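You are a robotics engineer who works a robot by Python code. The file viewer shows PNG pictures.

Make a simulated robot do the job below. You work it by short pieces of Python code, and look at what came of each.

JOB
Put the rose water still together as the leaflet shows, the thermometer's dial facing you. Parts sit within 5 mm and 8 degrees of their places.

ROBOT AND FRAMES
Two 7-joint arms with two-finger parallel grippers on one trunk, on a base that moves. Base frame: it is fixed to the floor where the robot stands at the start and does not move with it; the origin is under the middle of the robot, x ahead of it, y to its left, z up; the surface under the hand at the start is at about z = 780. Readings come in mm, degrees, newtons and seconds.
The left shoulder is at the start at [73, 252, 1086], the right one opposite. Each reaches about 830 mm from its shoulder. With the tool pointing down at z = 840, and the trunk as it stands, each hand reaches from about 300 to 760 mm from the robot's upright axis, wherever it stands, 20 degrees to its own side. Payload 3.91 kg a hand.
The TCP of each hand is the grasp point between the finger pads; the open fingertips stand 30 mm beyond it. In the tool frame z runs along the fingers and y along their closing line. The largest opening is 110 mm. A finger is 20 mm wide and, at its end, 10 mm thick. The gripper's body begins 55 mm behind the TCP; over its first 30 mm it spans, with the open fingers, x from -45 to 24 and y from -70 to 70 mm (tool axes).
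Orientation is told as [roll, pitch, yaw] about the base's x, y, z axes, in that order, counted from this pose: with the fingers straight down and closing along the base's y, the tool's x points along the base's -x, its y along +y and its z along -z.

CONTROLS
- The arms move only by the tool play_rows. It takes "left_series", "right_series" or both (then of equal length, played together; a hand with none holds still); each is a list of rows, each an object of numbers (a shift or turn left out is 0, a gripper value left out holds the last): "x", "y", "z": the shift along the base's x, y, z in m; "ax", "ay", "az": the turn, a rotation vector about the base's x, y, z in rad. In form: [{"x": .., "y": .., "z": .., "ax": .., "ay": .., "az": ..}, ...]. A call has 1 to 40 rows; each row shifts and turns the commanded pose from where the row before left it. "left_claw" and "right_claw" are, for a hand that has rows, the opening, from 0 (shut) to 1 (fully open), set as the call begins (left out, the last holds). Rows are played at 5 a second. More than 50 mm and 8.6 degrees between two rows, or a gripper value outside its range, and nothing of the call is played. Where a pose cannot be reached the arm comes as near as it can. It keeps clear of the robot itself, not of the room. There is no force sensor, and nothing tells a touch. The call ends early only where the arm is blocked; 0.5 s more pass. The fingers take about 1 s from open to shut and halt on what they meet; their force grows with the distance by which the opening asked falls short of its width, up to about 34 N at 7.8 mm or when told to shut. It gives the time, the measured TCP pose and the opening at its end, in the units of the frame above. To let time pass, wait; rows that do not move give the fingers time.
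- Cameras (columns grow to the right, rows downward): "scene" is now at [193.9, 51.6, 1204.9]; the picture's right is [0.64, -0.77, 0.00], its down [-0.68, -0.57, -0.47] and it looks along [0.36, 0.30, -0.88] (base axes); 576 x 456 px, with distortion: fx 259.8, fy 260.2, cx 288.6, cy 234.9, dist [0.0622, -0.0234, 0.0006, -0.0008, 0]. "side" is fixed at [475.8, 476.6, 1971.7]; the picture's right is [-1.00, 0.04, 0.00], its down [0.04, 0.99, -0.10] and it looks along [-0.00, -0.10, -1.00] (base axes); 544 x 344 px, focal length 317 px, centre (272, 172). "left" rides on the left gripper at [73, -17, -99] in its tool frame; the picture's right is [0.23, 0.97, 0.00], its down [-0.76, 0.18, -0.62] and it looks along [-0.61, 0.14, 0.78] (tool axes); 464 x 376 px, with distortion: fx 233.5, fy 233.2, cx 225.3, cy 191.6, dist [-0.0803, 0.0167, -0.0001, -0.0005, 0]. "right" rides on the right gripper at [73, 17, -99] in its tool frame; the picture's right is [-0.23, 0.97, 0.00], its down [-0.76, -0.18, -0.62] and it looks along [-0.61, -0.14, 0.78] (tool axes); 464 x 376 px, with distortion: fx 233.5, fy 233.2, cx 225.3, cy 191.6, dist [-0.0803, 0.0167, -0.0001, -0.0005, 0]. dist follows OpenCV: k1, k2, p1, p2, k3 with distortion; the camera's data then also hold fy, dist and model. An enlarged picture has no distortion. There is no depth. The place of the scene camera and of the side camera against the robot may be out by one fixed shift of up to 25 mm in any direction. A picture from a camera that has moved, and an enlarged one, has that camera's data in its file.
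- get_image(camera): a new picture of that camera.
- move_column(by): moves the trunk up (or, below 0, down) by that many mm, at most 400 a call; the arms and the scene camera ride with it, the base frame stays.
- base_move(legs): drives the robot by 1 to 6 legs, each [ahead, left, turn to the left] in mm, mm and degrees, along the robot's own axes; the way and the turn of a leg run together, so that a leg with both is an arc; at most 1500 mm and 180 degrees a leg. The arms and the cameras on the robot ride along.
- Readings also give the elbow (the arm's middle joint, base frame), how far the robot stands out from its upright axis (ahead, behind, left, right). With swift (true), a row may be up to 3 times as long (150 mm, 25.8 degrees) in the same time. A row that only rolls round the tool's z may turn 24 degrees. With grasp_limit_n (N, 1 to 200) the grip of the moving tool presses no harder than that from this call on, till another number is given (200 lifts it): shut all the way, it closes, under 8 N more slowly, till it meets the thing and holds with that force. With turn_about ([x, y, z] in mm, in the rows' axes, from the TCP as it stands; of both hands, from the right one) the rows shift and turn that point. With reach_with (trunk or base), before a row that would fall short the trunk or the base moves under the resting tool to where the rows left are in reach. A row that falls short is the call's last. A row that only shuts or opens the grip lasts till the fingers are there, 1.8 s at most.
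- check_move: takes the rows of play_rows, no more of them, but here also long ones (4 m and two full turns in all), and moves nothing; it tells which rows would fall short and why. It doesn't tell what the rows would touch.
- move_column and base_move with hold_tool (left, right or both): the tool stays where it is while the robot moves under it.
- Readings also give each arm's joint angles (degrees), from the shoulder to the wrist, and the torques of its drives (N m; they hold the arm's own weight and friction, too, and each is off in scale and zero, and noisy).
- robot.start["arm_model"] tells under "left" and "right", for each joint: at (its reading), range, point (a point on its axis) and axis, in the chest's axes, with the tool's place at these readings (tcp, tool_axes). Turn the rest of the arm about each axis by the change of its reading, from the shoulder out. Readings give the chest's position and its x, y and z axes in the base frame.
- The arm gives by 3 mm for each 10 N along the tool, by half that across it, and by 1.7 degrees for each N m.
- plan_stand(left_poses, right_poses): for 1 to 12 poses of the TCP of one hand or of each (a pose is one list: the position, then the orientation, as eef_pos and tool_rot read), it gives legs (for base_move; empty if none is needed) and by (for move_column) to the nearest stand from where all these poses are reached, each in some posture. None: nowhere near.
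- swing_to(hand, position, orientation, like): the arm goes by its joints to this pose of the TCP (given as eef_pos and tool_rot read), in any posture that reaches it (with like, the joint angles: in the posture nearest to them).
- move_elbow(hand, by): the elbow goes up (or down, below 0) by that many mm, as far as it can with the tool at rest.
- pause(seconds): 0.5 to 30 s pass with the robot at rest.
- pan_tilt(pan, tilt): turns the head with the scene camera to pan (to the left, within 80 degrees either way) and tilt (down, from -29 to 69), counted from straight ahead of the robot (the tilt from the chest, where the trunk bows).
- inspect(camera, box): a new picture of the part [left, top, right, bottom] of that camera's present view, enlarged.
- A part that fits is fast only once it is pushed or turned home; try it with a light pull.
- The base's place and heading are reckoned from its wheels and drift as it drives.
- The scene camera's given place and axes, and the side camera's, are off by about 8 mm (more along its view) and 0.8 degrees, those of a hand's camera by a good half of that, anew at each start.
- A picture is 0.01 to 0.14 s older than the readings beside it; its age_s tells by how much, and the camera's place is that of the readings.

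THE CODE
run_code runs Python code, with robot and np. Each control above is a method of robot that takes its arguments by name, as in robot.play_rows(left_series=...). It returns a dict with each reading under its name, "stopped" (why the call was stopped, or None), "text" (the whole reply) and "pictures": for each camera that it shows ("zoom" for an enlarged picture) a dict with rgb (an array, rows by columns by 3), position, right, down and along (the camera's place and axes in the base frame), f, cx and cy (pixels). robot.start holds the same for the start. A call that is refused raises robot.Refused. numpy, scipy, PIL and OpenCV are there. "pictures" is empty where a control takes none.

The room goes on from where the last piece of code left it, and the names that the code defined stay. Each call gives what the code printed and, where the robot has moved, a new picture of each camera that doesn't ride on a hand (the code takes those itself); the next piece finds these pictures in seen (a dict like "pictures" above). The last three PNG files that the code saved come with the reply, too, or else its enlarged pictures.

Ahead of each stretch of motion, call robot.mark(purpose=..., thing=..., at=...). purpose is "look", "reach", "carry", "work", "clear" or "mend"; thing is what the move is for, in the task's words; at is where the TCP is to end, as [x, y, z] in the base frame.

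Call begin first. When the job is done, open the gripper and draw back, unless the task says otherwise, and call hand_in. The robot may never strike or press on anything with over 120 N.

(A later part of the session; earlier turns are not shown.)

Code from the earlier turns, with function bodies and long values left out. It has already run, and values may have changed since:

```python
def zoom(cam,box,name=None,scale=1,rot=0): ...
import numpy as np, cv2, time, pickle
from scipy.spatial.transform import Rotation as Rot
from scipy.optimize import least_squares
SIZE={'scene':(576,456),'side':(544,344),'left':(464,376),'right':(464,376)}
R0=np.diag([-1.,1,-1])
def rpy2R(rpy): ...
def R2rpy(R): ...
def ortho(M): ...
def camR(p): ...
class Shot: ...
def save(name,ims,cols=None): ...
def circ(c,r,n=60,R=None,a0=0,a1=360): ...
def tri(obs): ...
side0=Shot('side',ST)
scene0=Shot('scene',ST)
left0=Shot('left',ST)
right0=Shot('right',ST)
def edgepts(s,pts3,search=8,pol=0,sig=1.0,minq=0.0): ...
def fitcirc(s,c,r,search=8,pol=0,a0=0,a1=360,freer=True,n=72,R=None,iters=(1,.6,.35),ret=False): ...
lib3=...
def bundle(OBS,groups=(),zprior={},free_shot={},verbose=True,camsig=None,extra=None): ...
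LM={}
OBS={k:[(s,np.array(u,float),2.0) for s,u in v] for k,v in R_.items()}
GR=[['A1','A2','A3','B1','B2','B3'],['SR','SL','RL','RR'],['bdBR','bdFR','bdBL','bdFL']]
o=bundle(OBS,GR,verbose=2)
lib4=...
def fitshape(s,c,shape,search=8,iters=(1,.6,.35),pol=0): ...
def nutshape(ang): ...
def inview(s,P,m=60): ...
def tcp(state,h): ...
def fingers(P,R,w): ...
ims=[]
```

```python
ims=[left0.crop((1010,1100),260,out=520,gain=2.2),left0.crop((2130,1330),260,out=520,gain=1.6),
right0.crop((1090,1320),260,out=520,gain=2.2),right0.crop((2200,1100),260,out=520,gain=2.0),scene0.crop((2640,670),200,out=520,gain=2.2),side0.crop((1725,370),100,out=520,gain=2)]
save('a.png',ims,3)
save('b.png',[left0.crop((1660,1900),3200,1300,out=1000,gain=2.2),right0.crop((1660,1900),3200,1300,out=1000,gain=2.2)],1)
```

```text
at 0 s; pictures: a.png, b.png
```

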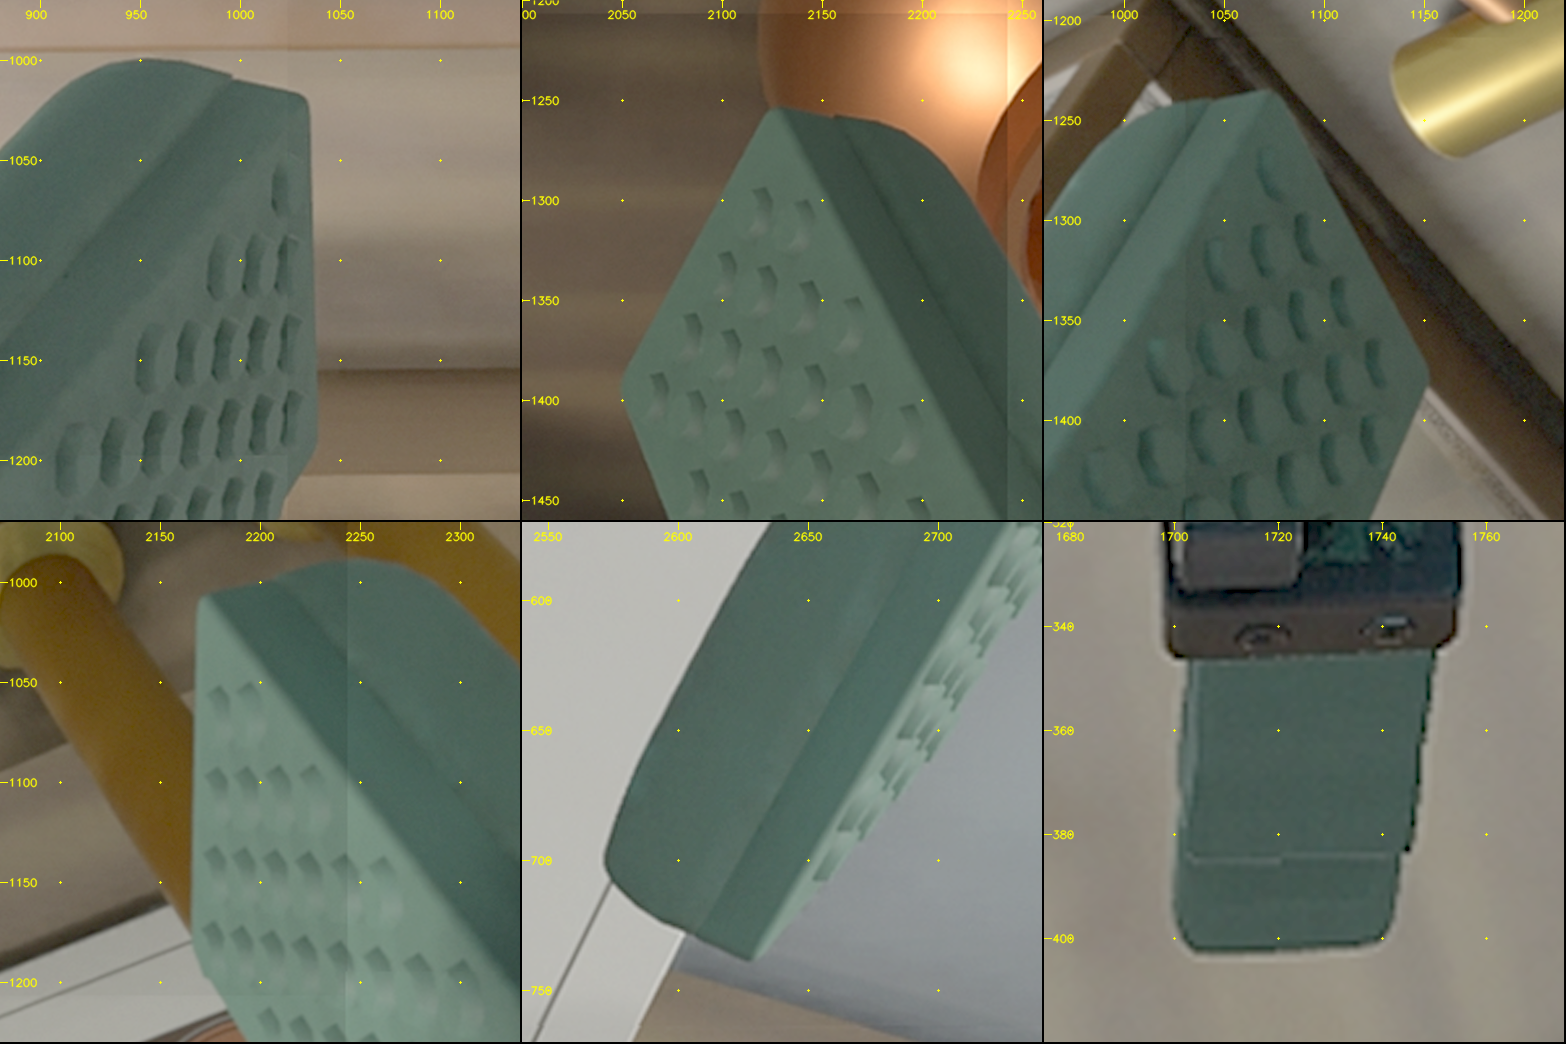

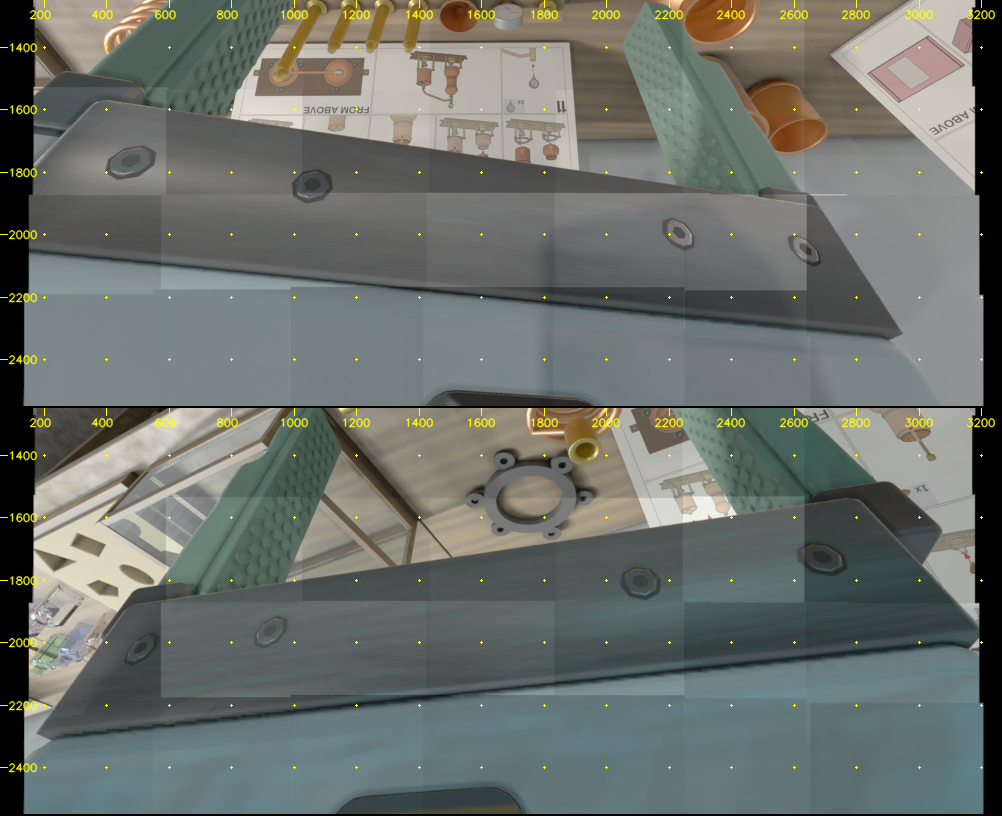

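```python
MOUNT={'left':np.array([73.3,-17.3,-98.6]),'right':np.array([73.3,17.3,-98.6])}
MR={s.cam:tcp(s.state,s.cam)[1].T@s.R0 for s in (left0,right0)}
print(MR['left'].round(4),MR['right'].round(4))
def camtcp(s):
    R=s.R0@MR[s.cam].T; return s.C0-R@MOUNT[s.cam],R
FC={left0:[((1,-1),(1034.5,1017)),((-1,-1),(1039,1194)),((1,1),(2125,1252)),((-1,1),(2048.5,1394))],
    right0:[((1,-1),(1074,1233)),((-1,-1),(1153.5,1378)),((1,1),(2169,1008)),((-1,1),(2165,1187))]}
def extra(D):
    r=[]; g=D['_pad']-[400,0,900]   # half width, half opening, tip z
    r+=list((g-[10,55,30])/[.5,.25,.3])
    for s,l in FC.items():
        P,R=camtcp(s); w=s.state[s.cam+'_grip_width']
        for (a,b),uv in l:
            C,Rc=s.pose(); Rw=Rot.from_rotvec(np.radians(s.d[3:])).as_matrix()
            r+=list((s.proj(P+R@(g*[a,b,1]),(C-s.d[:3],Rw.T@Rc))-uv)/1.2)
    P,R=camtcp(right0); r+=list((scene0.proj(P+R@(g*[1,1,1]))-(2629,740))/4)
    return np.array(r)
OBS['_pad']=[]; LM['_pad']=np.array([410,55,930.])
for n in ['A1','A2','A3','B1','B2','B3']:
    OBS[n]=[(s,s.proj(fitshape(s,LM[n],nutshape(36.3),search=5)[0]),0.5) for s,_,_ in OBS[n]]
for n in ['SR','SL','RL','RR']:
    OBS[n]=[(s,s.proj(fitcirc(s,LM[n],4.4,search=3,pol=-1,freer=False)[0]),0.8) for s,_,_ in OBS[n]]
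def two(s,c,rs,search=3): return fitshape(s,c,[circ([0,0,0],r) for r in rs],search=search,iters=(1,1,.7))[0]
OBS['onion']=[(s,s.proj(two(s,c,[11.1,7.2])),.7) for s,c in [(side0,[333.3,480.3,871.15]),(left0,[335.09,480.74,871.15]),(scene0,[332.9,480.49,871.15])]]
OBS['coil']=[(s,s.proj(two(s,c,[11.05])),.7) for s,c in [(side0,LM['coil']),(right0,[543.88,51.38,946.15]),(scene0,[544.2,51.51,946.15])]]
OBS['bucket']=[(s,s.proj(two(s,c,[54.6])),.7) for s,c in [(side0,[542.63,695.82,883.7]),(scene0,[544.45,698.26,883.7])]]
def bundle_all(v=2,**kw):
    global o
    o=bundle({k:v_ for k,v_ in OBS.items()},GR,verbose=v,extra=extra,**kw)
lib3=lib3.replace("if verbose>1 or (verbose and max(np.abs(a[0].proj(P[i])-a[1]).max()/a[2] for a in OBS[n])>3)","if verbose>1 or (verbose and max([0]+[np.abs(a[0].proj(P[i])-a[1]).max()/a[2] for a in OBS[n]])>3)"); exec(lib3)
for k in ('pot','funnel','wick','bdBR','bdFR','bdBL','bdFL'): OBS[k]=[(s,u,4.) for s,u,_ in OBS[k]]
FS={left0:(0.3,.03),right0:(0.3,.03)}
bundle_all(free_shot=FS); print(extra(LM))
```

```text
[[ 0.23 -0.76 -0.61]
 [ 0.97  0.18  0.14]
 [ 0.   -0.62  0.78]] [[-0.23 -0.76 -0.61]
 [ 0.97 -0.18 -0.14]
 [-0.   -0.62  0.78]]
B2 [331.67  25.91 799.53] [0.93 0.56 1.31] [('side', -0.2, -0.2), ('left', -0.4, 0.2), ('scene', -0.5, -0.0)]
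B1 [303.71 137.46 799.54] [0.86 0.4  1.3 ] [('side', 0.0, 0.2), ('left', 0.2, -0.3), ('scene', 0.4, -0.1)]
B3 [414.03 105.78 799.54] [1.04 0.47 1.31] [('side', -0.0, -0.1), ('left', 0.2, 0.2), ('right', 0.1, 0.1), ('scene', 0.1, 0.5)]
A2 [280.53 230.5  799.53] [0.82 0.39 1.31] [('side', -0.0, 0.0), ('left', -0.0, -0.0)]
A1 [252.73 341.74 799.53] [0.79 0.53 1.31] [('side', -0.0, 0.3), ('left', -0.1, -0.0)]
A3 [362.8  310.05 799.53] [0.92 0.53 1.31] [('side', -0.0, -0.4), ('left', 0.1, -0.3), ('scene', 0.0, -0.4)]
SR [375.97 -15.06 783.15] [1.05 0.66 1.46] [('side', -0.2, 0.0), ('left', 0.3, -0.1), ('right', 0.0, -0.0), ('scene', 0.2, 0.2)]
SL [272.49 398.02 783.15] [0.85 0.71 1.46] [('side', 0.6, 0.8), ('left', -0.4, 0.1)]
RL [439.36 474.6  783.15] [1.16 1.02 1.46] [('side', 0.3, -0.4), ('left', 0.2, 0.3)]
RR [559.72  -4.5  783.15] [1.66 0.77 1.46] [('right', -0.2, -0.2), ('scene', -0.0, -0.3)]
onion [335.02 478.71 871.22] [0.85 0.91 1.35] [('side', 0.0, -0.2), ('left', 0.2, 0.0), ('scene', 0.1, 0.0)]
pot [389.13 603.23 863.37] [1.55 2.24 2.43] [('side', 2.9, 0.5), ('left', -1.3, 9.2), ('scene', -2.6, 5.9)]
coil [544.75  54.03 946.21] [1.24 0.44 1.08] [('side', 0.2, 0.3), ('right', -0.2, 0.0), ('scene', -0.0, -0.1)]
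funnel [470.55 348.87 838.  ] [1.82 1.3  2.47] [('side', -0.2, 0.3), ('left', -1.4, 4.1), ('scene', -2.5, 3.0)]
bucket [542.5  691.89 885.93] [1.3  1.52 1.74] [('side', -0.3, -0.1), ('scene', -0.2, 0.1)]
sieve [201.23 482.   853.85] [0.8  1.34 2.89] [('side', 0.7, 0.4), ('left', -0.2, 0.1)]
burner [276.45 583.96 817.51] [0.99 1.64 2.47] [('side', 0.6, 0.4), ('left', -0.3, 0.1)]
flask [171.06 685.08 838.18] [0.96 1.97 2.14] [('side', -0.7, -0.1), ('left', 0.2, -0.2)]
wick [447.1  443.5  834.63] [1.73 1.63 2.48] [('side', 0.6, 0.9), ('left', -1.0, 1.9), ('scene', -1.0, 1.4)]
bdBR [461.19  20.18 786.42] [1.45 0.91 1.9 ] [('side', 1.1, -0.9), ('right', 0.4, 1.1), ('scene', -1.0, 0.4), ('left', -0.5, 0.1)]
bdFR [314.86 -16.   786.42] [1.17 1.07 1.9 ] [('side', -1.6, 0.0), ('scene', -1.2, 1.0), ('left', -0.5, 0.9)]
bdBL [363.78 407.61 786.42] [1.37 1.31 1.9 ] [('side', -3.0, 0.3), ('scene', -0.8, 0.3), ('left', -0.2, -0.9)]
bdFL [217.93 371.45 786.42] [1.14 1.14 1.9 ] [('side', 1.5, -1.6), ('left', 0.4, 0.7)]
_pad [409.67  55.26 929.95] [0.06 0.22 0.3 ] []
left [ 3.22 -1.99  2.71 -0.41  0.17 -0.25] +- [0.27 0.4  0.63 0.13 0.09 0.05]
right [ 0.33 -0.47  3.47 -0.35  0.08 -0.43] +- [0.44 0.55 0.63 0.2  0.15 0.06]
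scene [ 9.98  2.78  8.55  0.23 -0.53 -0.37] +- [0.81 0.97 0.76 0.17 0.11 0.07]
side [-12.71   2.55  24.06   0.01  -0.35   0.51] +- [4.15 2.9  2.11 0.15 0.21 0.08]
cost 37.05790501822709 n 195 params 108
[-0.65  1.03 -0.17  0.14 -0.31  0.17 -0.07  0.18  0.25 -0.5   0.06  0.2   0.45 -0.06  0.22 -0.3  -0.43  0.23 -0.25  0.61 -0.38]
at 0 s; pictures: none, as the robot has not moved
```

```python
lib5=r'''
def planeview(s,O,ex,ey,xr,yr,k=5,gain=1.5,step=10,curves=(),label=None):
    """picture of the plane O+x*ex+y*ey, y upward; grid in mm"""
    xs=np.arange(xr[0],xr[1],1/k); ys=np.arange(yr[1],yr[0],-1/k); X,Y=np.meshgrid(xs,ys)
    uv=s.proj(np.asarray(O,float)+X[...,None]*ex+Y[...,None]*ey).astype(np.float32)
    s.fill([uv[...,0].min(),uv[...,1].min(),uv[...,0].max(),uv[...,1].max()])
    im=cv2.remap(s.img,uv[...,0],uv[...,1],cv2.INTER_CUBIC); im=np.ascontiguousarray((255*(im/255.)**(1/gain)).astype(np.uint8))
    for x in np.arange(np.ceil(xr[0]/step)*step,xr[1],step):
        u=int(round((x-xr[0])*k))
        if step*k>=32 or round(x/step)%2==0: cv2.putText(im,'%g'%x,(u-9,12),0,.36,(255,255,0),1,cv2.LINE_AA)
        for y in np.arange(np.ceil(yr[0]/step)*step,yr[1],step): cv2.circle(im,(u,int(round((yr[1]-y)*k))),1,(255,255,0) if x else (0,255,255),-1)
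    for y in np.arange(np.ceil(yr[0]/step)*step,yr[1],step): cv2.putText(im,'%g'%y,(0,int((yr[1]-y)*k)+4),0,.36,(255,255,0),1,cv2.LINE_AA)
    C,_=s.pose(); n=np.cross(ex,ey)
    for i,c in enumerate(curves):
        d=np.asarray(c)-C; p=C+d*(((np.asarray(O)-C)@n)/(d@n))[:,None]-O
        q=np.c_[(p@ex-xr[0])*k,(yr[1]-p@ey)*k]; cv2.polylines(im,[np.round(q*16).astype(np.int32)],False,[(0,255,0),(0,255,255),(255,0,255)][i%3],1,cv2.LINE_AA,4)
    if label: cv2.putText(im,label,(30,im.shape[0]-6),0,.5,(255,255,255),1,cv2.LINE_AA)
    return im
EZ=np.array([0,0,1.])
def sect(s,xy,r,z0,z1,k=5,**kw):
    C,_=s.pose(); d=np.r_[np.asarray(xy[:2])-C[:2],0]; d/=np.linalg.norm(d)
    return planeview(s,np.r_[xy[:2],0],np.cross(d,EZ),EZ,(-r,r),(z0,z1),k,**kw)
def top(s,P,r,k=5,**kw):
    """view of the level plane through P, x to the right = -y base, up = +x base"""
    return planeview(s,P,np.array([0,-1.,0]),np.array([1.,0,0]),(-r,r),(-r,r),k,**kw)
'''
open('lib5.py','w').write(lib5); exec(lib5)
eu=LM['A1']+LM['A2']+LM['A3']-LM['B1']-LM['B2']-LM['B3']; eu[2]=0; eu/=np.linalg.norm(eu); ev=np.cross(eu,EZ); YAW=np.degrees(np.arctan2(ev[1],ev[0])); print(eu,ev,YAW)
# rack items from side + scene
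pts={'L1':[(side0,(1642,908)),(scene0,(1685,720)),(left0,(1363,1393))],'L3':[(side0,(1602,778)),(scene0,(1933,803)),(left0,(1120,1405)),(right0,(2762,897))],
'L4':[(side0,(1580,696)),(scene0,(2092,718)),(left0,(956,1490)),(right0,(2675,1072))],'L6':[(side0,(1542,568)),(scene0,(2402,810))],
'F1':[(scene0,(1692,928)),(left0,(1389,1266)),(side0,(1641,930))],'F6':[(scene0,(2255,1128)),(right0,(2090,1005))]}
for k,v in pts.items(): print(k,*tri(v))
save('a.png',[sect(scene0,LM['onion'],65,745,895,4),sect(scene0,LM['pot'],70,745,895,4),sect(scene0,LM['bucket'],70,745,925,3.4)])
save('b.png',[sect(left0,LM['burner'],45,750,840,6),sect(left0,LM['flask'],45,750,860,6),sect(left0,LM['sieve'],45,750,870,5)])
```

```text
[-0.24  0.97  0.  ] [ 0.97  0.24 -0.  ] 14.040760205880476
L1 [481.53 302.7  894.8 ] [1.07 2.53 3.23]
L3 [500.71 228.79 895.38] [0.81 1.42 0.91 1.09]
L4 [510.39 192.86 935.04] [1.15 1.28 2.02 0.56]
L6 [529.04 118.81 937.14] [1.08 1.08]
F1 [482.56 302.3  817.15] [0.91 2.46 1.74]
F6 [529.63 118.09 818.41] [0.19 0.19]
at 0 s; pictures: a.png, b.png
```

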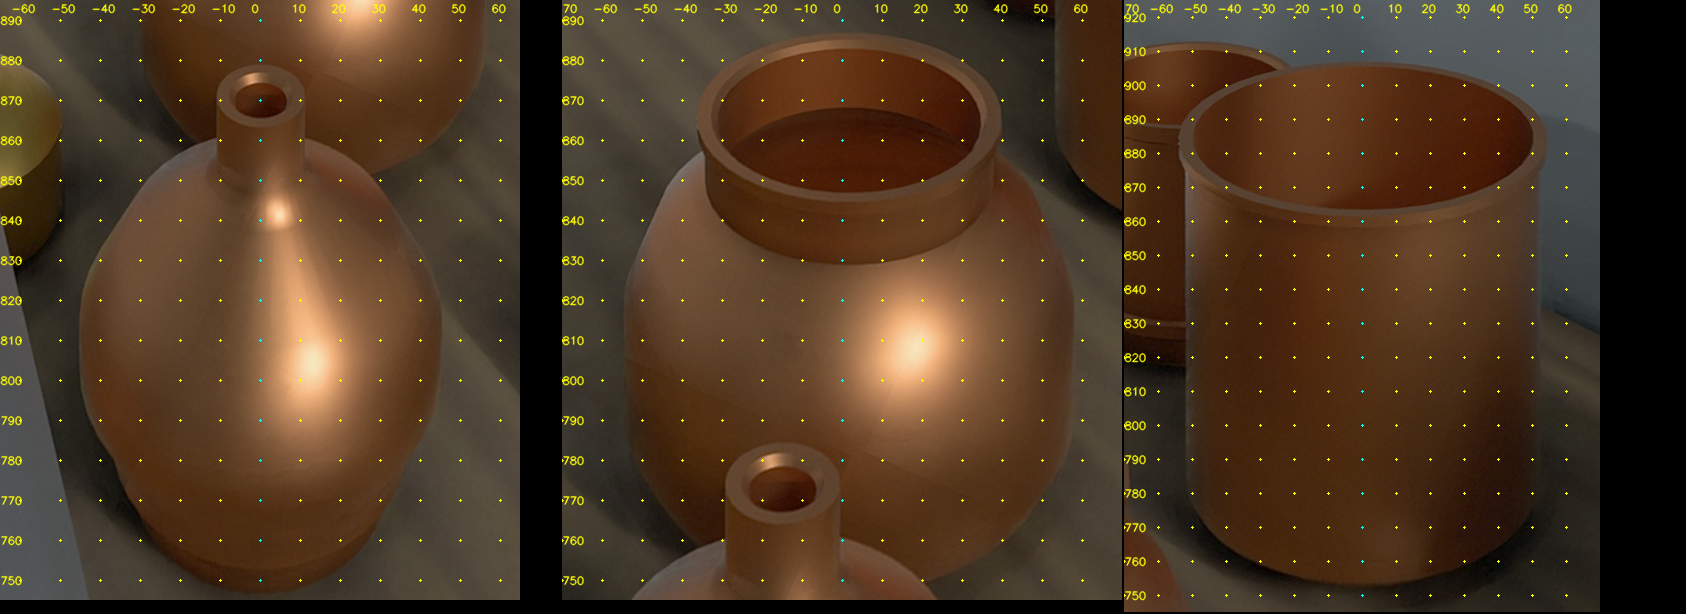

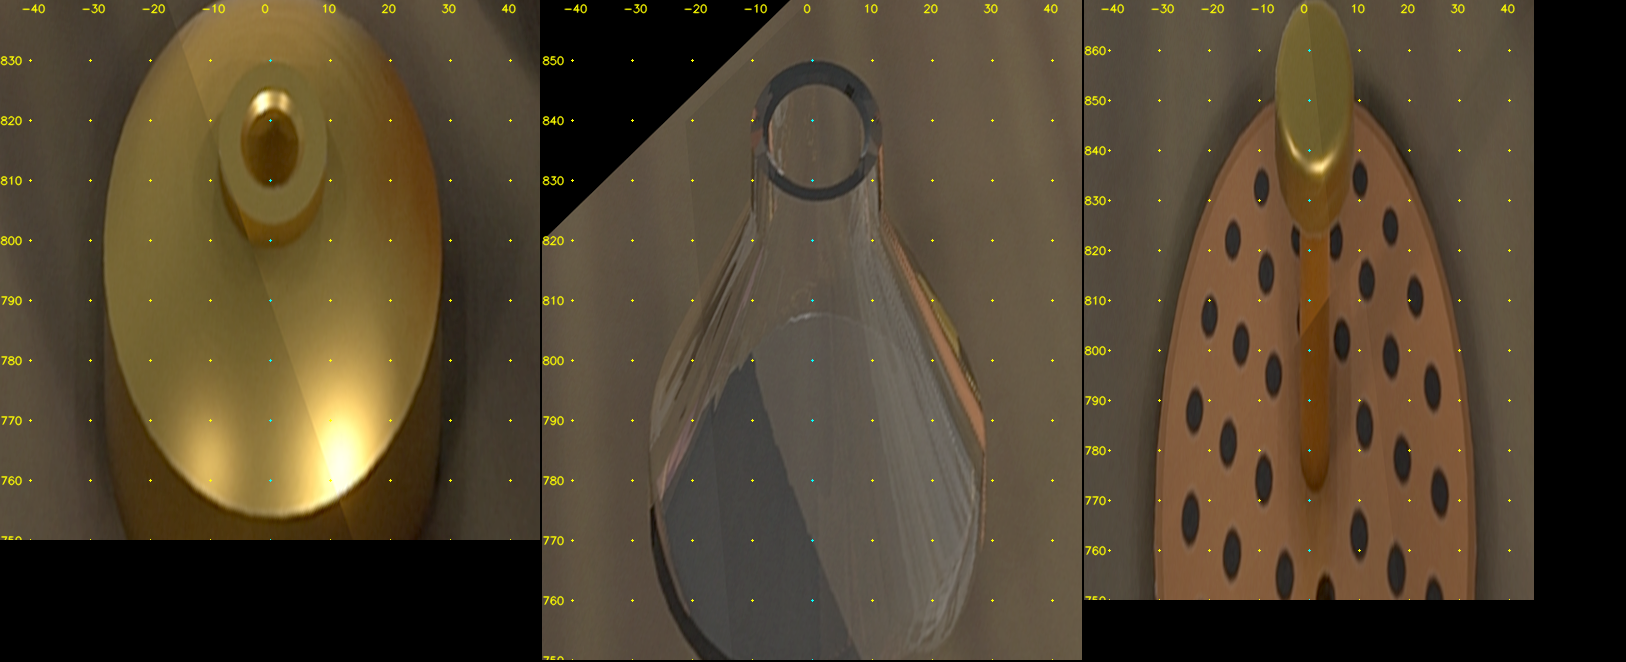

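```python
lib6=r'''
def fitrev(xy,circs,views,search=6,iters=(1,.7,.4,.3),show=None,fix=(),out=330,gain=1.6,mm=None):
    """circs: [(r,z)], views: [(shot,index,arc)], arc: None full, or (centre_deg_from_camera_direction,half)"""
    x=np.r_[xy[:2],np.ravel(circs)].astype(float); x0=x.copy()
    def pts(x,s,i,arc):
        c=np.r_[x[:2],x[3+2*i]]
        if arc is None: return circ(c,x[2+2*i],72)
        C,_=s.pose(); a=np.degrees(np.arctan2(C[1]-x0[1],C[0]-x0[0]))+arc[0]
        return circ(c,x[2+2*i],max(12,int(arc[1]/2.5)),a0=a-arc[1],a1=a+arc[1])
    pw=np.ones(len(x))*0.02
    for i in fix: pw[i]=100
    for f in iters:
        E=[edgepts(s,pts(x,s,i,arc),max(search*f,2)) for s,i,arc in views]
        def res(x):
            return np.concatenate([np.minimum(v/(np.percentile(v,50)+1e-6),1)*np.sum((s.proj(pts(x,s,i,arc))-e)*nn,1) for (s,i,arc),(e,nn,v) in zip(views,E)]+[(x-x0)*pw])
        o=least_squares(res,x,loss='cauchy',f_scale=max(.6,search*f/5)); x=o.x
    ims=[]
    for s in dict.fromkeys(v[0] for v in views):
        cs=x[2:].reshape(-1,2)
        ims.append(s.look(np.r_[x[:2],cs[:,1].mean()],mm or max(cs[:,0].max()*3,np.ptp(cs[:,1])*1.3+cs[:,0].max()*2),out=out,gain=gain,grid=False,curves=[pts(x,s,i,arc) for s2,i,arc in views if s2 is s],label=(show or '')+' '+s.cam))
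    print(show,'xy',x[:2],'r,z',x[2:].reshape(-1,2).round(1).tolist(),'res %.2f'%np.median(np.abs(o.fun)))
    return x,ims
'''
open('lib6.py','w').write(lib6); exec(lib6)
I=[]
x,i=fitrev([276.5,583.5],[(9,816.5),(28.2,799),(28.2,777)],[(left0,0,None),(side0,0,None),(left0,1,None),(side0,1,None),(left0,2,(0,70))],show='burner');I+=i
x,i=fitrev([171.5,685],[(10.8,838),(7.9,838),(28,777)],[(left0,0,None),(left0,1,None),(side0,0,None),(side0,2,(0,110)),(left0,2,(0,70))],show='flask');I+=i
x,i=fitrev([202,481.5],[(7.7,853),(32,779)],[(left0,0,(180,90)),(side0,0,None),(left0,1,(0,140)),(side0,1,None)],show='sieve');I+=i
x,i=fitrev([390.5,603],[(38,866),(33,866)],[(left0,0,(180,110)),(left0,1,None),(side0,0,None),(side0,1,None),(scene0,0,(180,110)),(scene0,1,None)],show='pot');I+=i
x,i=fitrev([542.5,691.9],[(54.3,885),(51,885),(52,777)],[(side0,0,None),(side0,1,None),(scene0,0,(180,110)),(scene0,1,None),(scene0,2,(0,70)),(side0,2,(0,50))],show='bucket');I+=i
print(tri([(side0,(1577,1843)),(left0,(2635,1665))]))
save('a.png',I,4)
save('b.png',[side0.crop((1580,1830),260,out=500,gain=2),left0.crop((2590,1630),380,out=500,gain=2),scene0.crop((900,300),380,out=500,gain=2)])
```

```text
burner xy [276.75 583.85] r,z [[9.0, 816.8], [27.9, 802.6], [27.9, 778.1]] res 0.23
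flask xy [171.64 685.65] r,z [[10.9, 838.0], [8.1, 836.9], [27.7, 777.1]] res 0.24
sieve xy [202.24 481.38] r,z [[7.4, 855.7], [31.4, 780.9]] res 0.27
pot xy [390.83 603.24] r,z [[38.0, 866.6], [32.9, 865.2]] res 0.29
bucket xy [542.4 691.8] r,z [[54.1, 885.7], [49.9, 886.1], [50.7, 776.2]] res 0.23
(array([539.08, 824.45, 846.98]), array([4.84, 4.84]))
at 0 s; pictures: a.png, b.png
```

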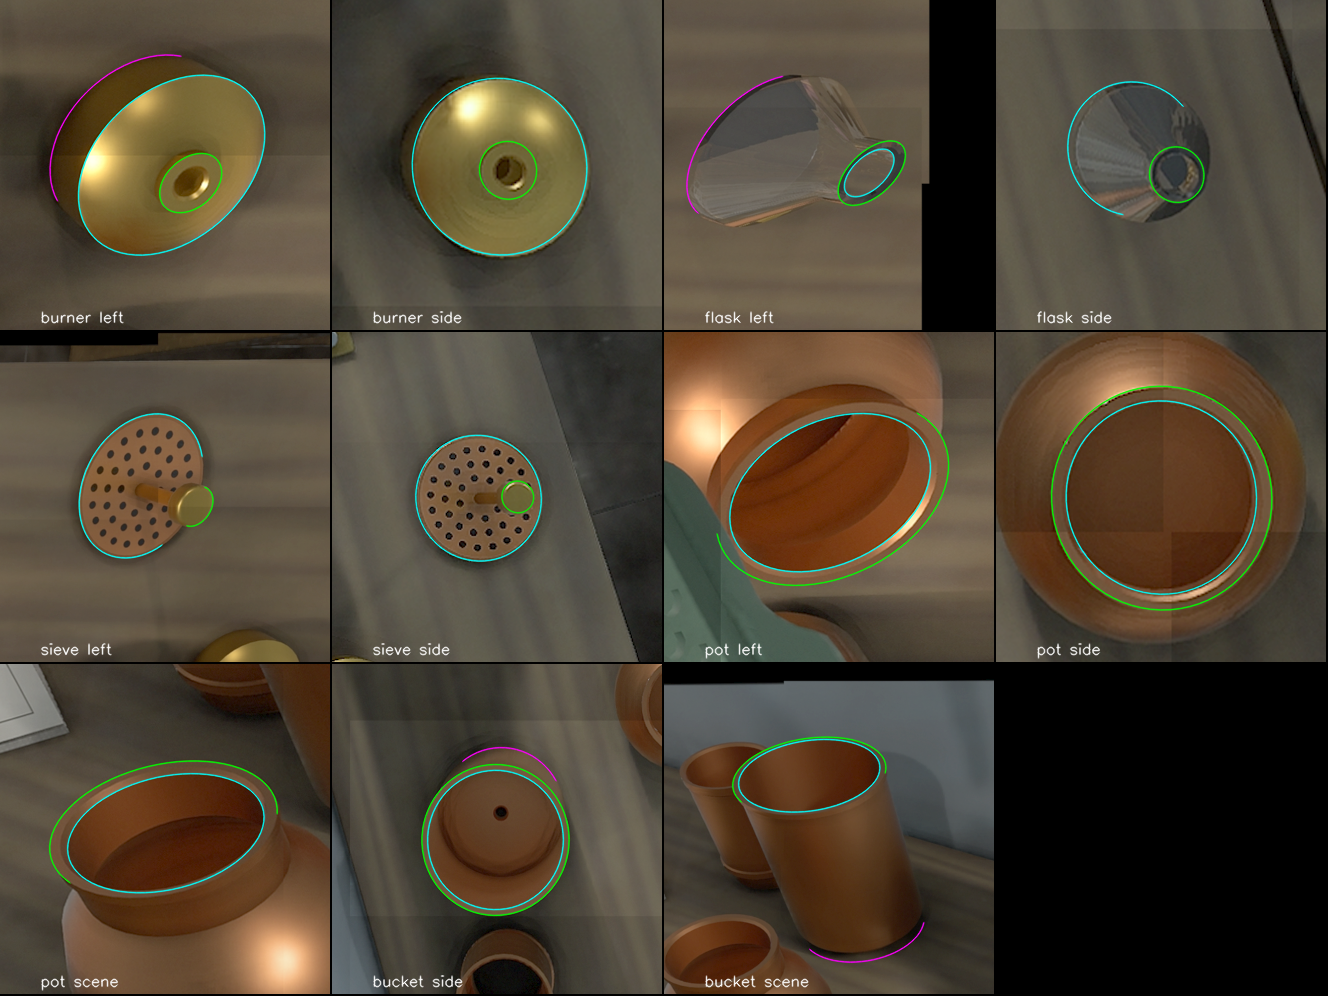

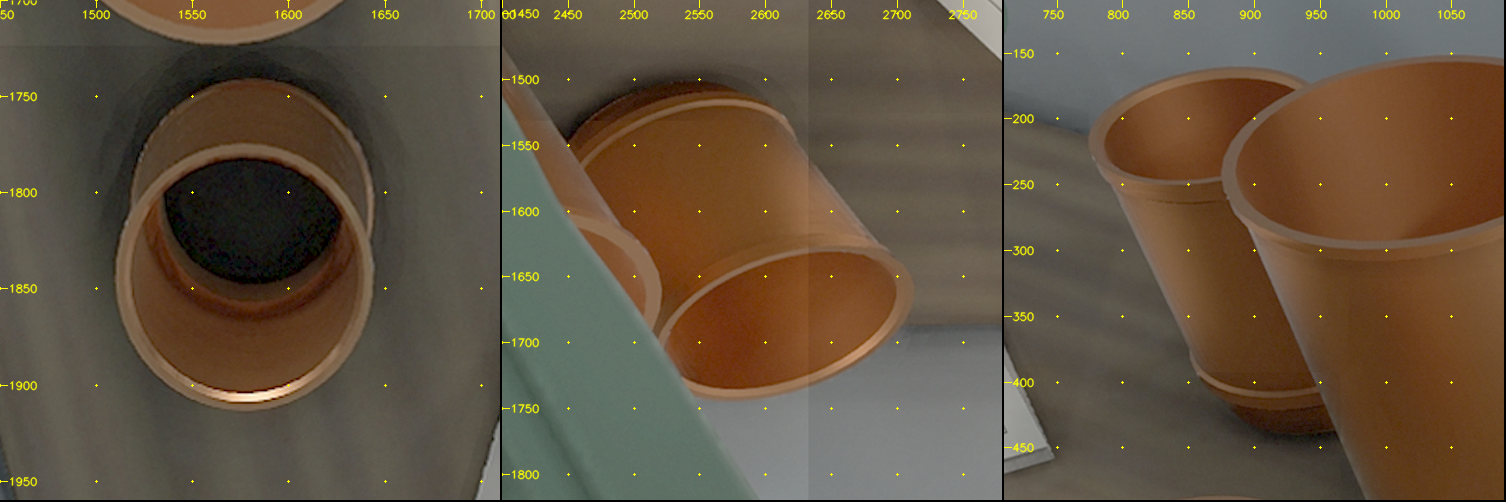

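```python
I=[]
c,e=tri([(side0,(1577,1843.5)),(left0,(2615,1685))]); print(c,e)
x,i=fitrev(c,[(37.5,c[2]),(33,c[2])],[(side0,0,None),(side0,1,None),(left0,0,(180,80)),(left0,1,None)],show='column');I+=i
cA=(LM['A1']+LM['A2']+LM['A3'])/3; cB=(LM['B1']+LM['B2']+LM['B3'])/3; print(cA,cB,np.linalg.norm(cA-cB),[np.linalg.norm(LM[k]-(cA if k[0]=='A' else cB)).round(2) for k in ['A1','A2','A3','B1','B2','B3']])
x,i=fitrev(cB,[(37.5,794),(30,794),(28.5,786)],[(side0,0,None),(side0,1,None),(left0,0,(180,80)),(left0,1,None),(scene0,0,(180,100)),(scene0,1,None),(left0,2,(180,60)),(scene0,2,(180,60))],show='seatB',fix=(0,1));I+=i
c,e=tri([(side0,(1225,476)),(scene0,(2845,1008)),(right0,(1753,1540))]); print(c,e)
x,i=fitrev(c,[(38,c[2]),(53,c[2]),(38,778)],[(side0,0,(0,80)),(side0,1,(180,60)),(scene0,0,(30,130)),(right0,0,None),(right0,1,(180,80)),(scene0,2,(180,50)),(right0,2,(180,50))],show='rings',out=330,search=10);I+=i
x,i=fitrev([471,349.5],[(22.5,838),(20.5,838)],[(side0,0,None),(side0,1,None),(left0,0,(180,80)),(left0,1,None),(scene0,0,(180,100)),(scene0,1,None)],show='funnel');I+=i
save('a.png',I,4)
Or=np.r_[LM['wick'][:2],0]
save('b.png',[planeview(scene0,Or,-eu,EZ,(-40,190),(785,905),k=6)])
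save('c.png',[planeview(scene0,Or,-eu,EZ,(190,460),(785,965),k=5)])
```

```text
[542.4  819.21 854.23] [0.02 0.02]
column xy [542.71 818.93] r,z [[37.0, 853.5], [32.9, 853.6]] res 0.45
[298.69 294.1  799.53] [349.8   89.71 799.53] 210.67725794818702 [np.float64(66.19), np.float64(66.14), np.float64(66.07), np.float64(66.36), np.float64(66.33), np.float64(66.2)]
seatB xy [349.8   89.71] r,z [[37.6, 795.7], [29.6, 792.9], [37.5, 765.5]] res 0.37
[732.61  -3.07 786.33] [0.17 0.41 0.4 ]
rings xy [733.88  -2.62] r,z [[38.0, 781.3], [66.8, 765.7], [43.2, 775.6]] res 0.59
funnel xy [471.02 348.49] r,z [[20.4, 839.3], [20.4, 839.3]] res 0.03
at 0 s; pictures: a.png, b.png, c.png
```

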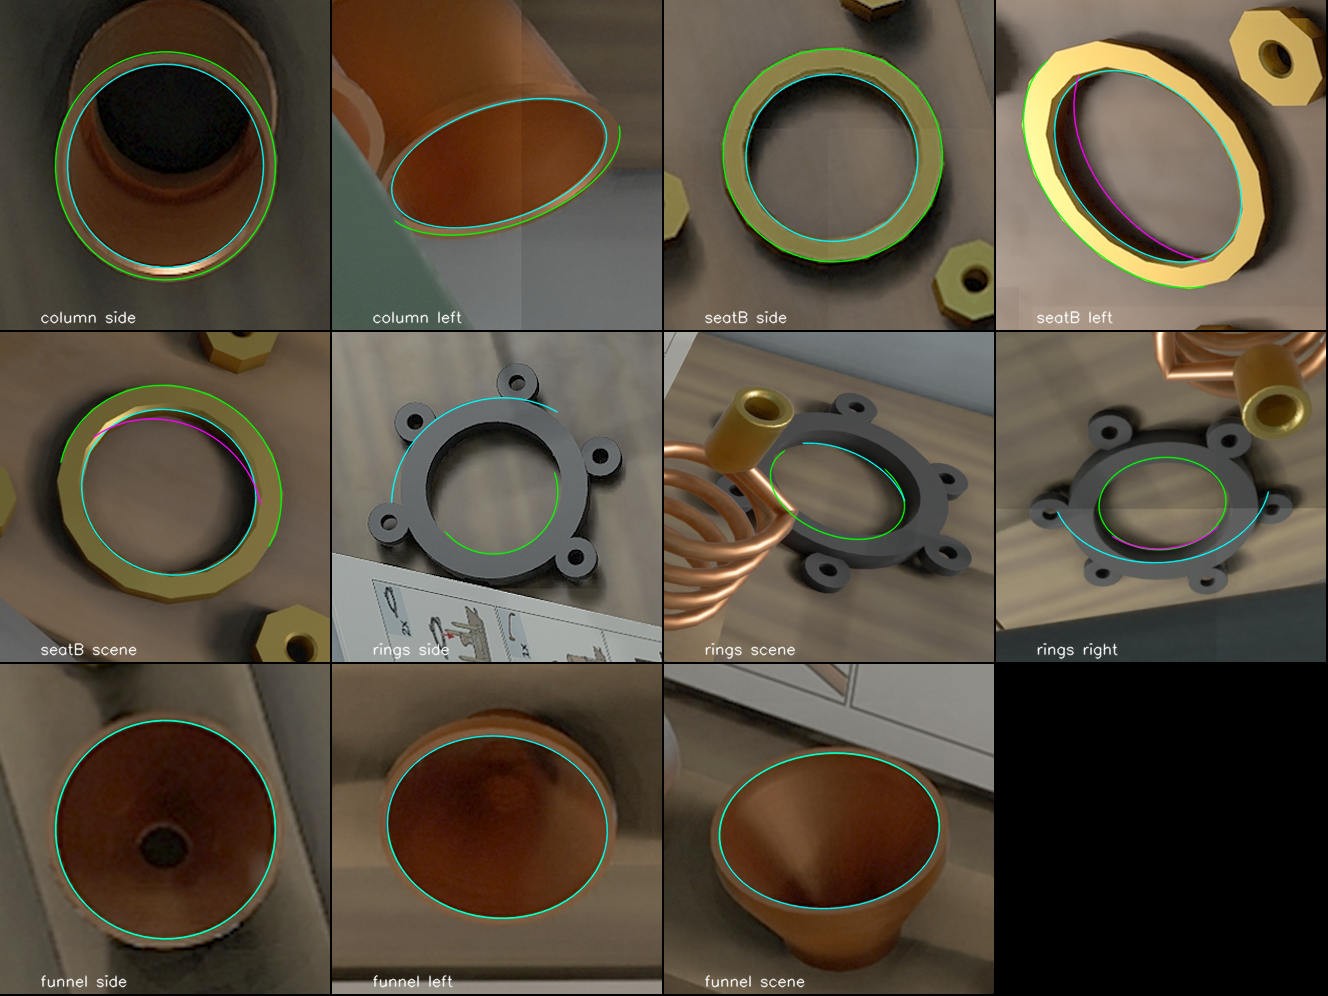

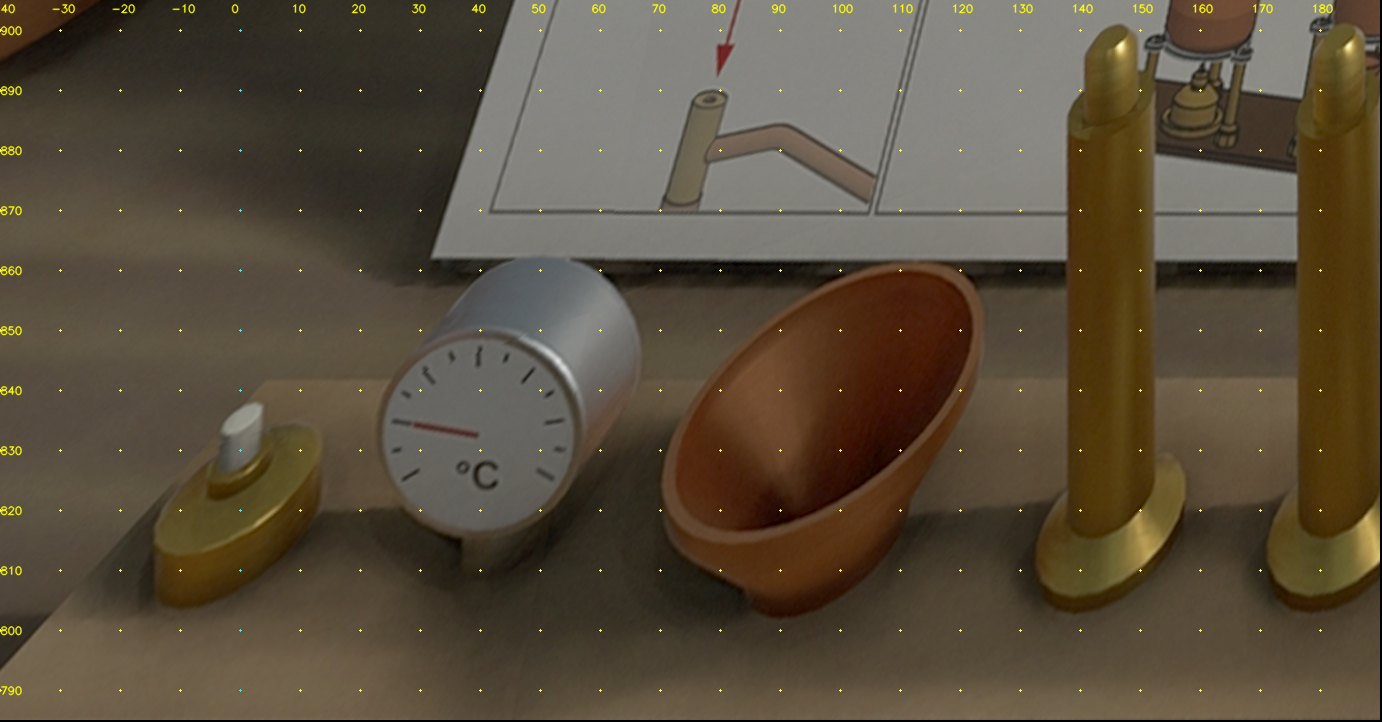

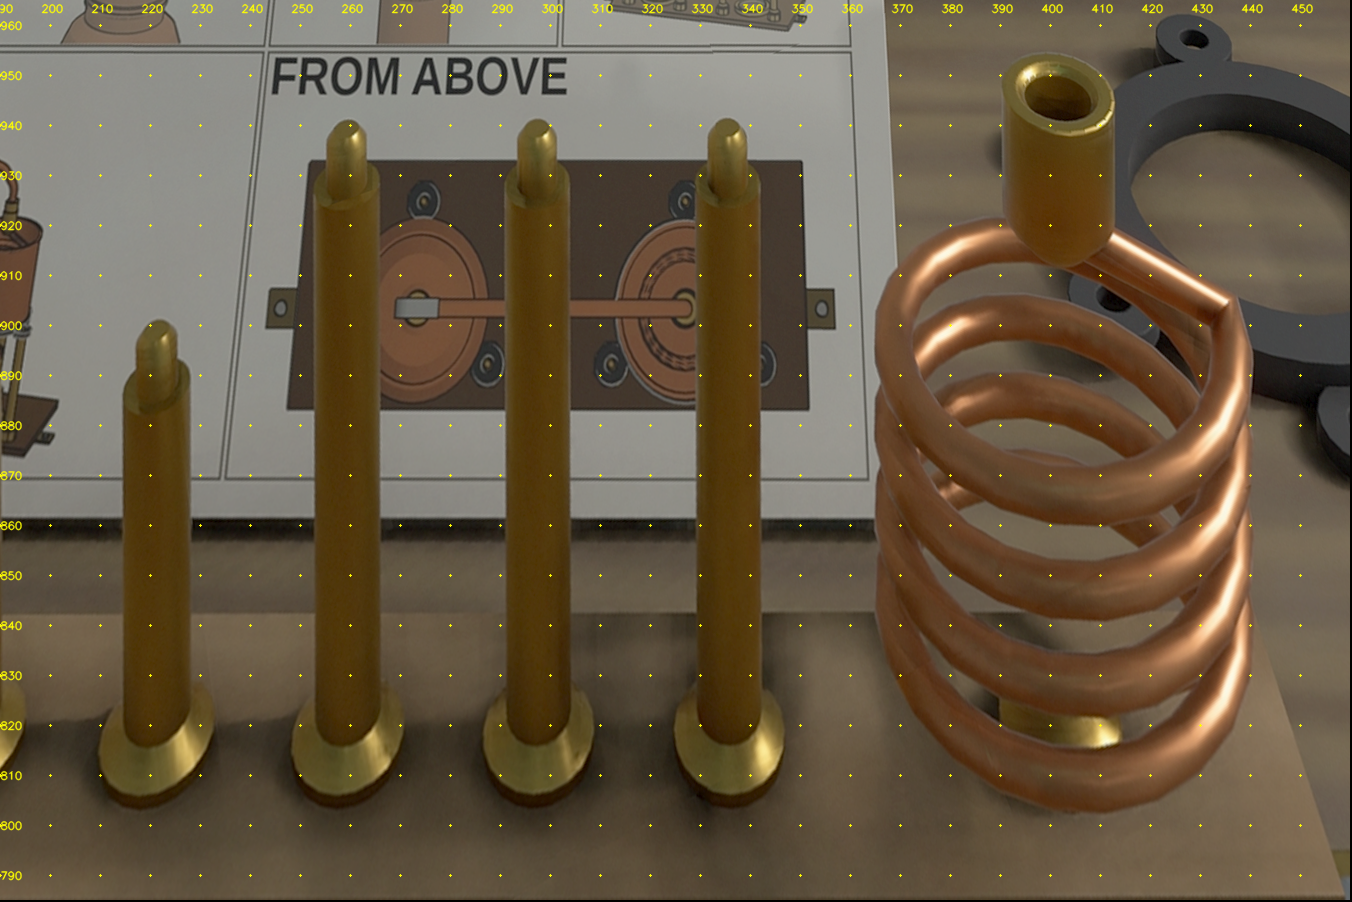

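```python
def ps(l=None,r=None):
    kw={}
    if l: kw['left_poses']=[[float(a) for a in p] for p in l]
    if r: kw['right_poses']=[[float(a) for a in p] for p in r]
    o=robot.plan_stand(**kw); return {k:v for k,v in o.items() if k not in('pictures','text','stopped')}
for n,p in dict(burner=[277,584,815,0,0,14],flask=[172,686,850,0,0,14],cA=[299,294,830,0,0,14],cB=[350,90,860,0,0,14],pot=[391,603,880,0,0,14],bucket=[542,692,900,0,0,14],column=[543,819,865,0,0,14],sieve=[202,481,870,0,0,14],onionTop=[299,294,1170,0,0,14],A1=[253,342,900,0,0,14],A2=[280,230,900,0,0,14],bucketB=[350,90,1070,0,0,14]).items(): print(n,ps(l=[p]))
for n,p in dict(ring=[690,-13,818,0,0,14],ringB=[305,80,960,0,0,14],ringA=[255,283,920,0,0,14],coil=[545,54,960,0,0,14],coilB=[350,90,1200,0,0,14],pipe=[430,-140,815,0,0,14],pipe2=[330,190,1120,0,-90,14]).items(): print(n,ps(r=[p]))
save('a.png',side0.crop((2560,700),1400,1400,out=900,gain=2.2))
```

```text
burner {'legs': [], 'by': 0.0}
flask {'legs': [], 'by': 0.0}
cA {'legs': [], 'by': 100.0}
cB {'legs': [], 'by': 0.0}
pot {'legs': [], 'by': 0.0}
bucket {'legs': [[150.0, 75.0, 0.0]], 'by': 0.0}
column {'legs': [[150.0, 225.0, 0.0]], 'by': 0.0}
sieve {'legs': [], 'by': 0.0}
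onionTop {'legs': [], 'by': 0.0}
A1 {'legs': [[-75.0, 0.0, 0.0]], 'by': 0.0}
A2 {'legs': [], 'by': 100.0}
bucketB {'legs': [], 'by': 0.0}
ring {'legs': [[150.0, 75.0, 0.0]], 'by': 0.0}
ringB {'legs': [], 'by': 0.0}
ringA {'legs': [[0.0, 150.0, 0.0]], 'by': 0.0}
coil {'legs': [[75.0, 0.0, 0.0]], 'by': 0.0}
coilB {'legs': [], 'by': 100.0}
pipe {'legs': [], 'by': 0.0}
pipe2 {'legs': [[0.0, 0.0, 15.0]], 'by': 100.0}
at 0 s; pictures: scene, side, a.png
```

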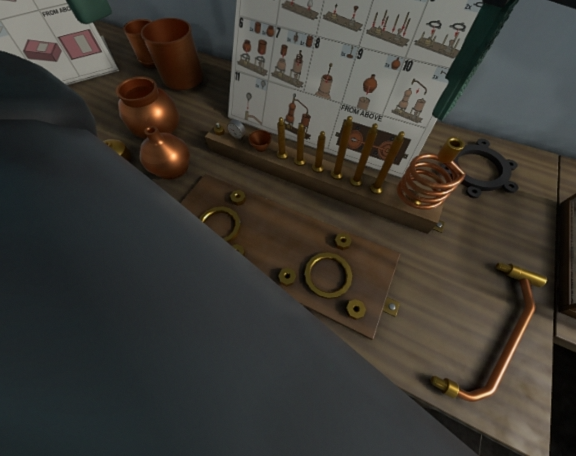

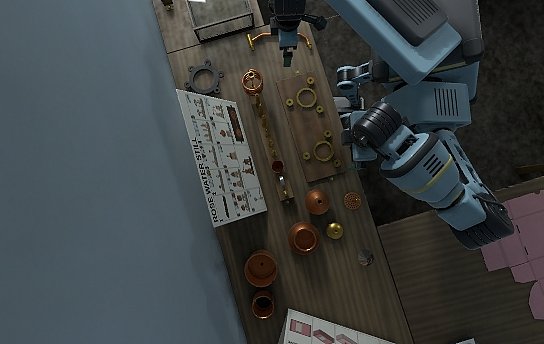

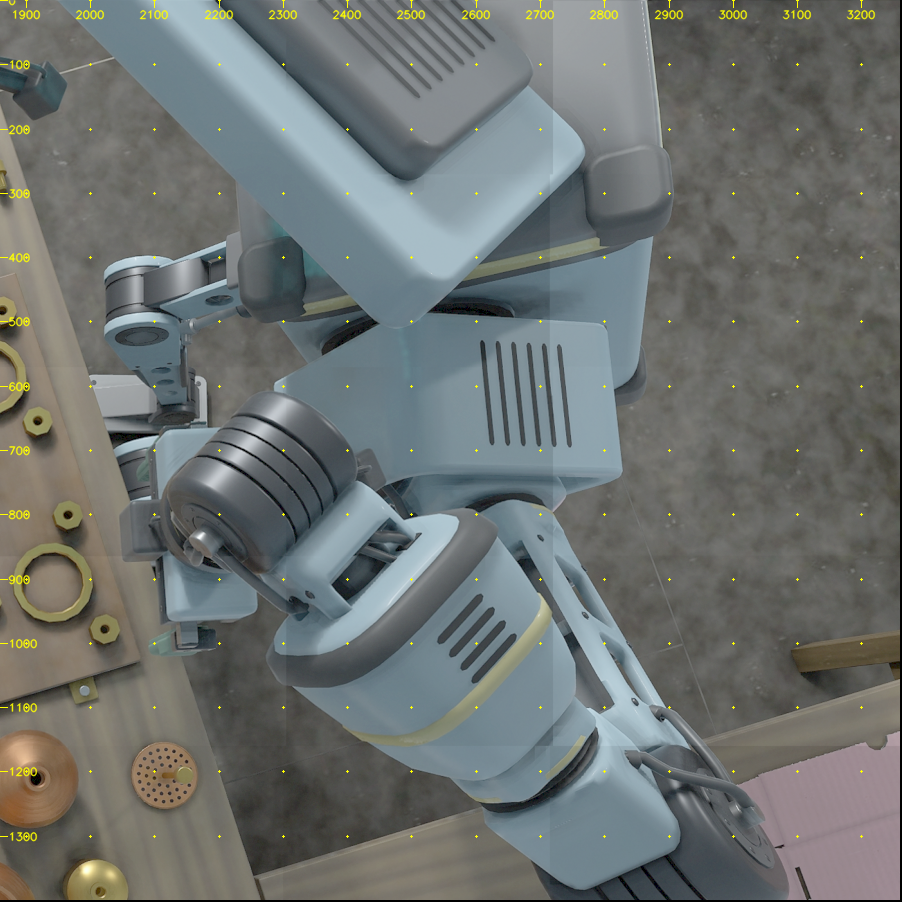

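```python
O=(cA+cB)/2; O[2]=0
def W(v,u,z): return O+v*ev+u*eu+z*EZ
def Bn(P): P=np.asarray(P,float); d=np.r_[P[:2],0]-O; return np.r_[d@ev,d@eu,P[2:]]
def Rz(a): return Rot.from_euler('z',a,degrees=True).as_matrix()
def Ry(a): return Rot.from_euler('y',a,degrees=True).as_matrix()
def Rx(a): return Rot.from_euler('x',a,degrees=True).as_matrix()
def HR(yaw=0,tilt=0,roll=0):
    "hand orientation in the world: yaw from the bench's depth axis, fingers tilted forward by tilt"
    return Rz(YAW+yaw)@Ry(-tilt)@Rx(roll)@R0
for n,p in dict(burner=[276.75,583.85],flask=[171.6,685.6],pot=[390.8,603.2],bucket=[542.4,691.8],column=[542.7,819],sieve=[202.2,481.4],onion=LM['onion'],ring=[733,-3],coil=LM['coil'],wick=LM['wick'],pipe=side0.atz((1680,210),789),org=[0,0],t2=side0.atz((2260,1365),778),edge=side0.atz((2000,510),778),lfBL=side0.atz((1603,1262),778),lfBR=side0.atz((1415,515),778)).items(): print(n,Bn(p))
print('leaflet top',[Bn(side0.atz(p,z)) for z in (1040,1080) for p in [(1055,535),(1282,1365)]])
def test(stand,h,v,u,z,yaw=0,tilt=0):
    v0,u0,hd=stand; Rb=Rz(YAW+hd); P=Rb.T@(W(v,u,z)-W(v0,u0,0)); R=Rb.T@HR(yaw,tilt)
    p=list(P)+list(R2rpy(R)); o=ps(**{h[0]:[p]}); return o.get('legs'),o.get('by')
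KP=[('burner','l',52,392,820,0,0),('flask','l',-28,516,855,0,0),('cA','l',0,105,828,0,0),('cB','l',0,-105,863,0,0),('A1','l',-33,162,873,0,0),('A2','l',-33,48,873,0,0),('rackL','l',180,100,888,0,0),
('rackR','r',180,-120,928,0,0),('B1','r',-33,-48,913,0,0),('B2','r',-33,-162,913,0,0),('ring','r',304,-288,815,90,0),('ringA','r',-46,105,904,90,0),('ringB','r',-46,-105,944,90,0),
('pot','l',164,383,878,0,0),('bucket','l',290,410,886,-60,0),('bucket2','l',333,432,886,0,0),('bucketB','l',0,-53,1030,0,0),('column','l',364,555,840,25,30),('column45','l',364,555,840,25,45),('columnA','l',0,105,1015,-40,40),('coil','r',180,-187,950,0,0),('coilB','r',0,-105,1200,0,0),('sieve','l',-48,310,870,0,0),('sieveA','l',0,105,1130,0,0),('thermA','l',0,105,1230,0,0),('pipe','r',20,-350,815,0,0),('pipeA','r',0,0,1130,0,90),('pipeA2','r',0,0,1130,40,90)]
for k in KP: print(k[0],[test(st,*k[1:]) for st in [(-350,0,0),(-320,30,0)]])
```

```text
burner [ 49.02 391.76]
flask [-28.31 515.98]
pot [164.35 382.86]
bucket [332.92 432.03]
column [364.07 555.36]
sieve [-48.16 310.46]
onion [ 80.04 275.62 871.22]
ring [ 349.26 -288.25]
coil [ 180.46 -187.25  946.21]
wick [180.22 214.27 834.63]
pipe [  22.76 -372.11  789.  ]
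org [-361.11 -107.51]
t2 [-103.19  427.55  778.  ]
edge [-115.65 -127.81  778.  ]
lfBL [260.75 253.96 778.  ]
lfBR [ 240.73 -232.09  778.  ]
leaflet top [array([ 410.9 , -168.84, 1040.  ]), array([ 412.47,  252.79, 1040.  ]), array([ 402.86, -151.  , 1080.  ]), array([ 404.36,  252.05, 1080.  ])]
burner [([], 0.0), ([], 0.0)]
flask [([], 0.0), ([], 0.0)]
cA [([], 0.0), ([], 0.0)]
cB [([], 0.0), ([], 0.0)]
A1 [([], 0.0), ([], 100.0)]
A2 [([], 0.0), ([], 0.0)]
rackL [([], 0.0), ([], 0.0)]
rackR [([], 0.0), ([], 0.0)]
B1 [([], 0.0), ([], 0.0)]
B2 [([], 0.0), ([], 100.0)]
ring [([[75.0, 0.0, 0.0]], 0.0), ([[75.0, 0.0, 0.0]], 0.0)]
ringA [([], 0.0), ([], 0.0)]
ringB [([], 0.0), ([], 100.0)]
pot [([], 0.0), ([], 0.0)]
bucket [([[75.0, 0.0, 0.0]], 0.0), ([[75.0, 0.0, 0.0]], 0.0)]
bucket2 [([[150.0, 75.0, 0.0]], 0.0), ([[75.0, 75.0, 0.0]], 0.0)]
bucketB [([[75.0, 0.0, 0.0]], 100.0), ([], 100.0)]
column [([[75.0, 75.0, 0.0]], -100.0), ([[75.0, 0.0, 0.0]], 0.0)]
column45 [([[75.0, 75.0, 0.0]], 0.0), ([[75.0, 0.0, 0.0]], 0.0)]
columnA [([[-75.0, 0.0, 0.0]], 0.0), ([[-75.0, 0.0, 0.0]], 0.0)]
coil [([], 0.0), ([], 0.0)]
coilB [([], 0.0), ([], 0.0)]
sieve [([], 100.0), ([], 100.0)]
sieveA [([[0.0, -75.0, 0.0]], 0.0), ([[-75.0, -75.0, 0.0]], 0.0)]
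thermA [([], 100.0), ([[0.0, -75.0, 0.0]], 100.0)]
pipe [([], 0.0), ([], 0.0)]
code21:19: UserWarning: Gimbal lock detected. Setting third angle to zero since it is not possible to uniquely determine all angles.
  for k in KP: print(k[0],[test(st,*k[1:]) for st in [(-350,0,0),(-320,30,0)]])
pipeA [([[-75.0, 0.0, 0.0]], 100.0), ([[-75.0, 0.0, 0.0]], 100.0)]
pipeA2 [([[-75.0, -75.0, 0.0]], 0.0), ([[-150.0, 0.0, 0.0]], 0.0)]
at 0 s; pictures: scene, side
```

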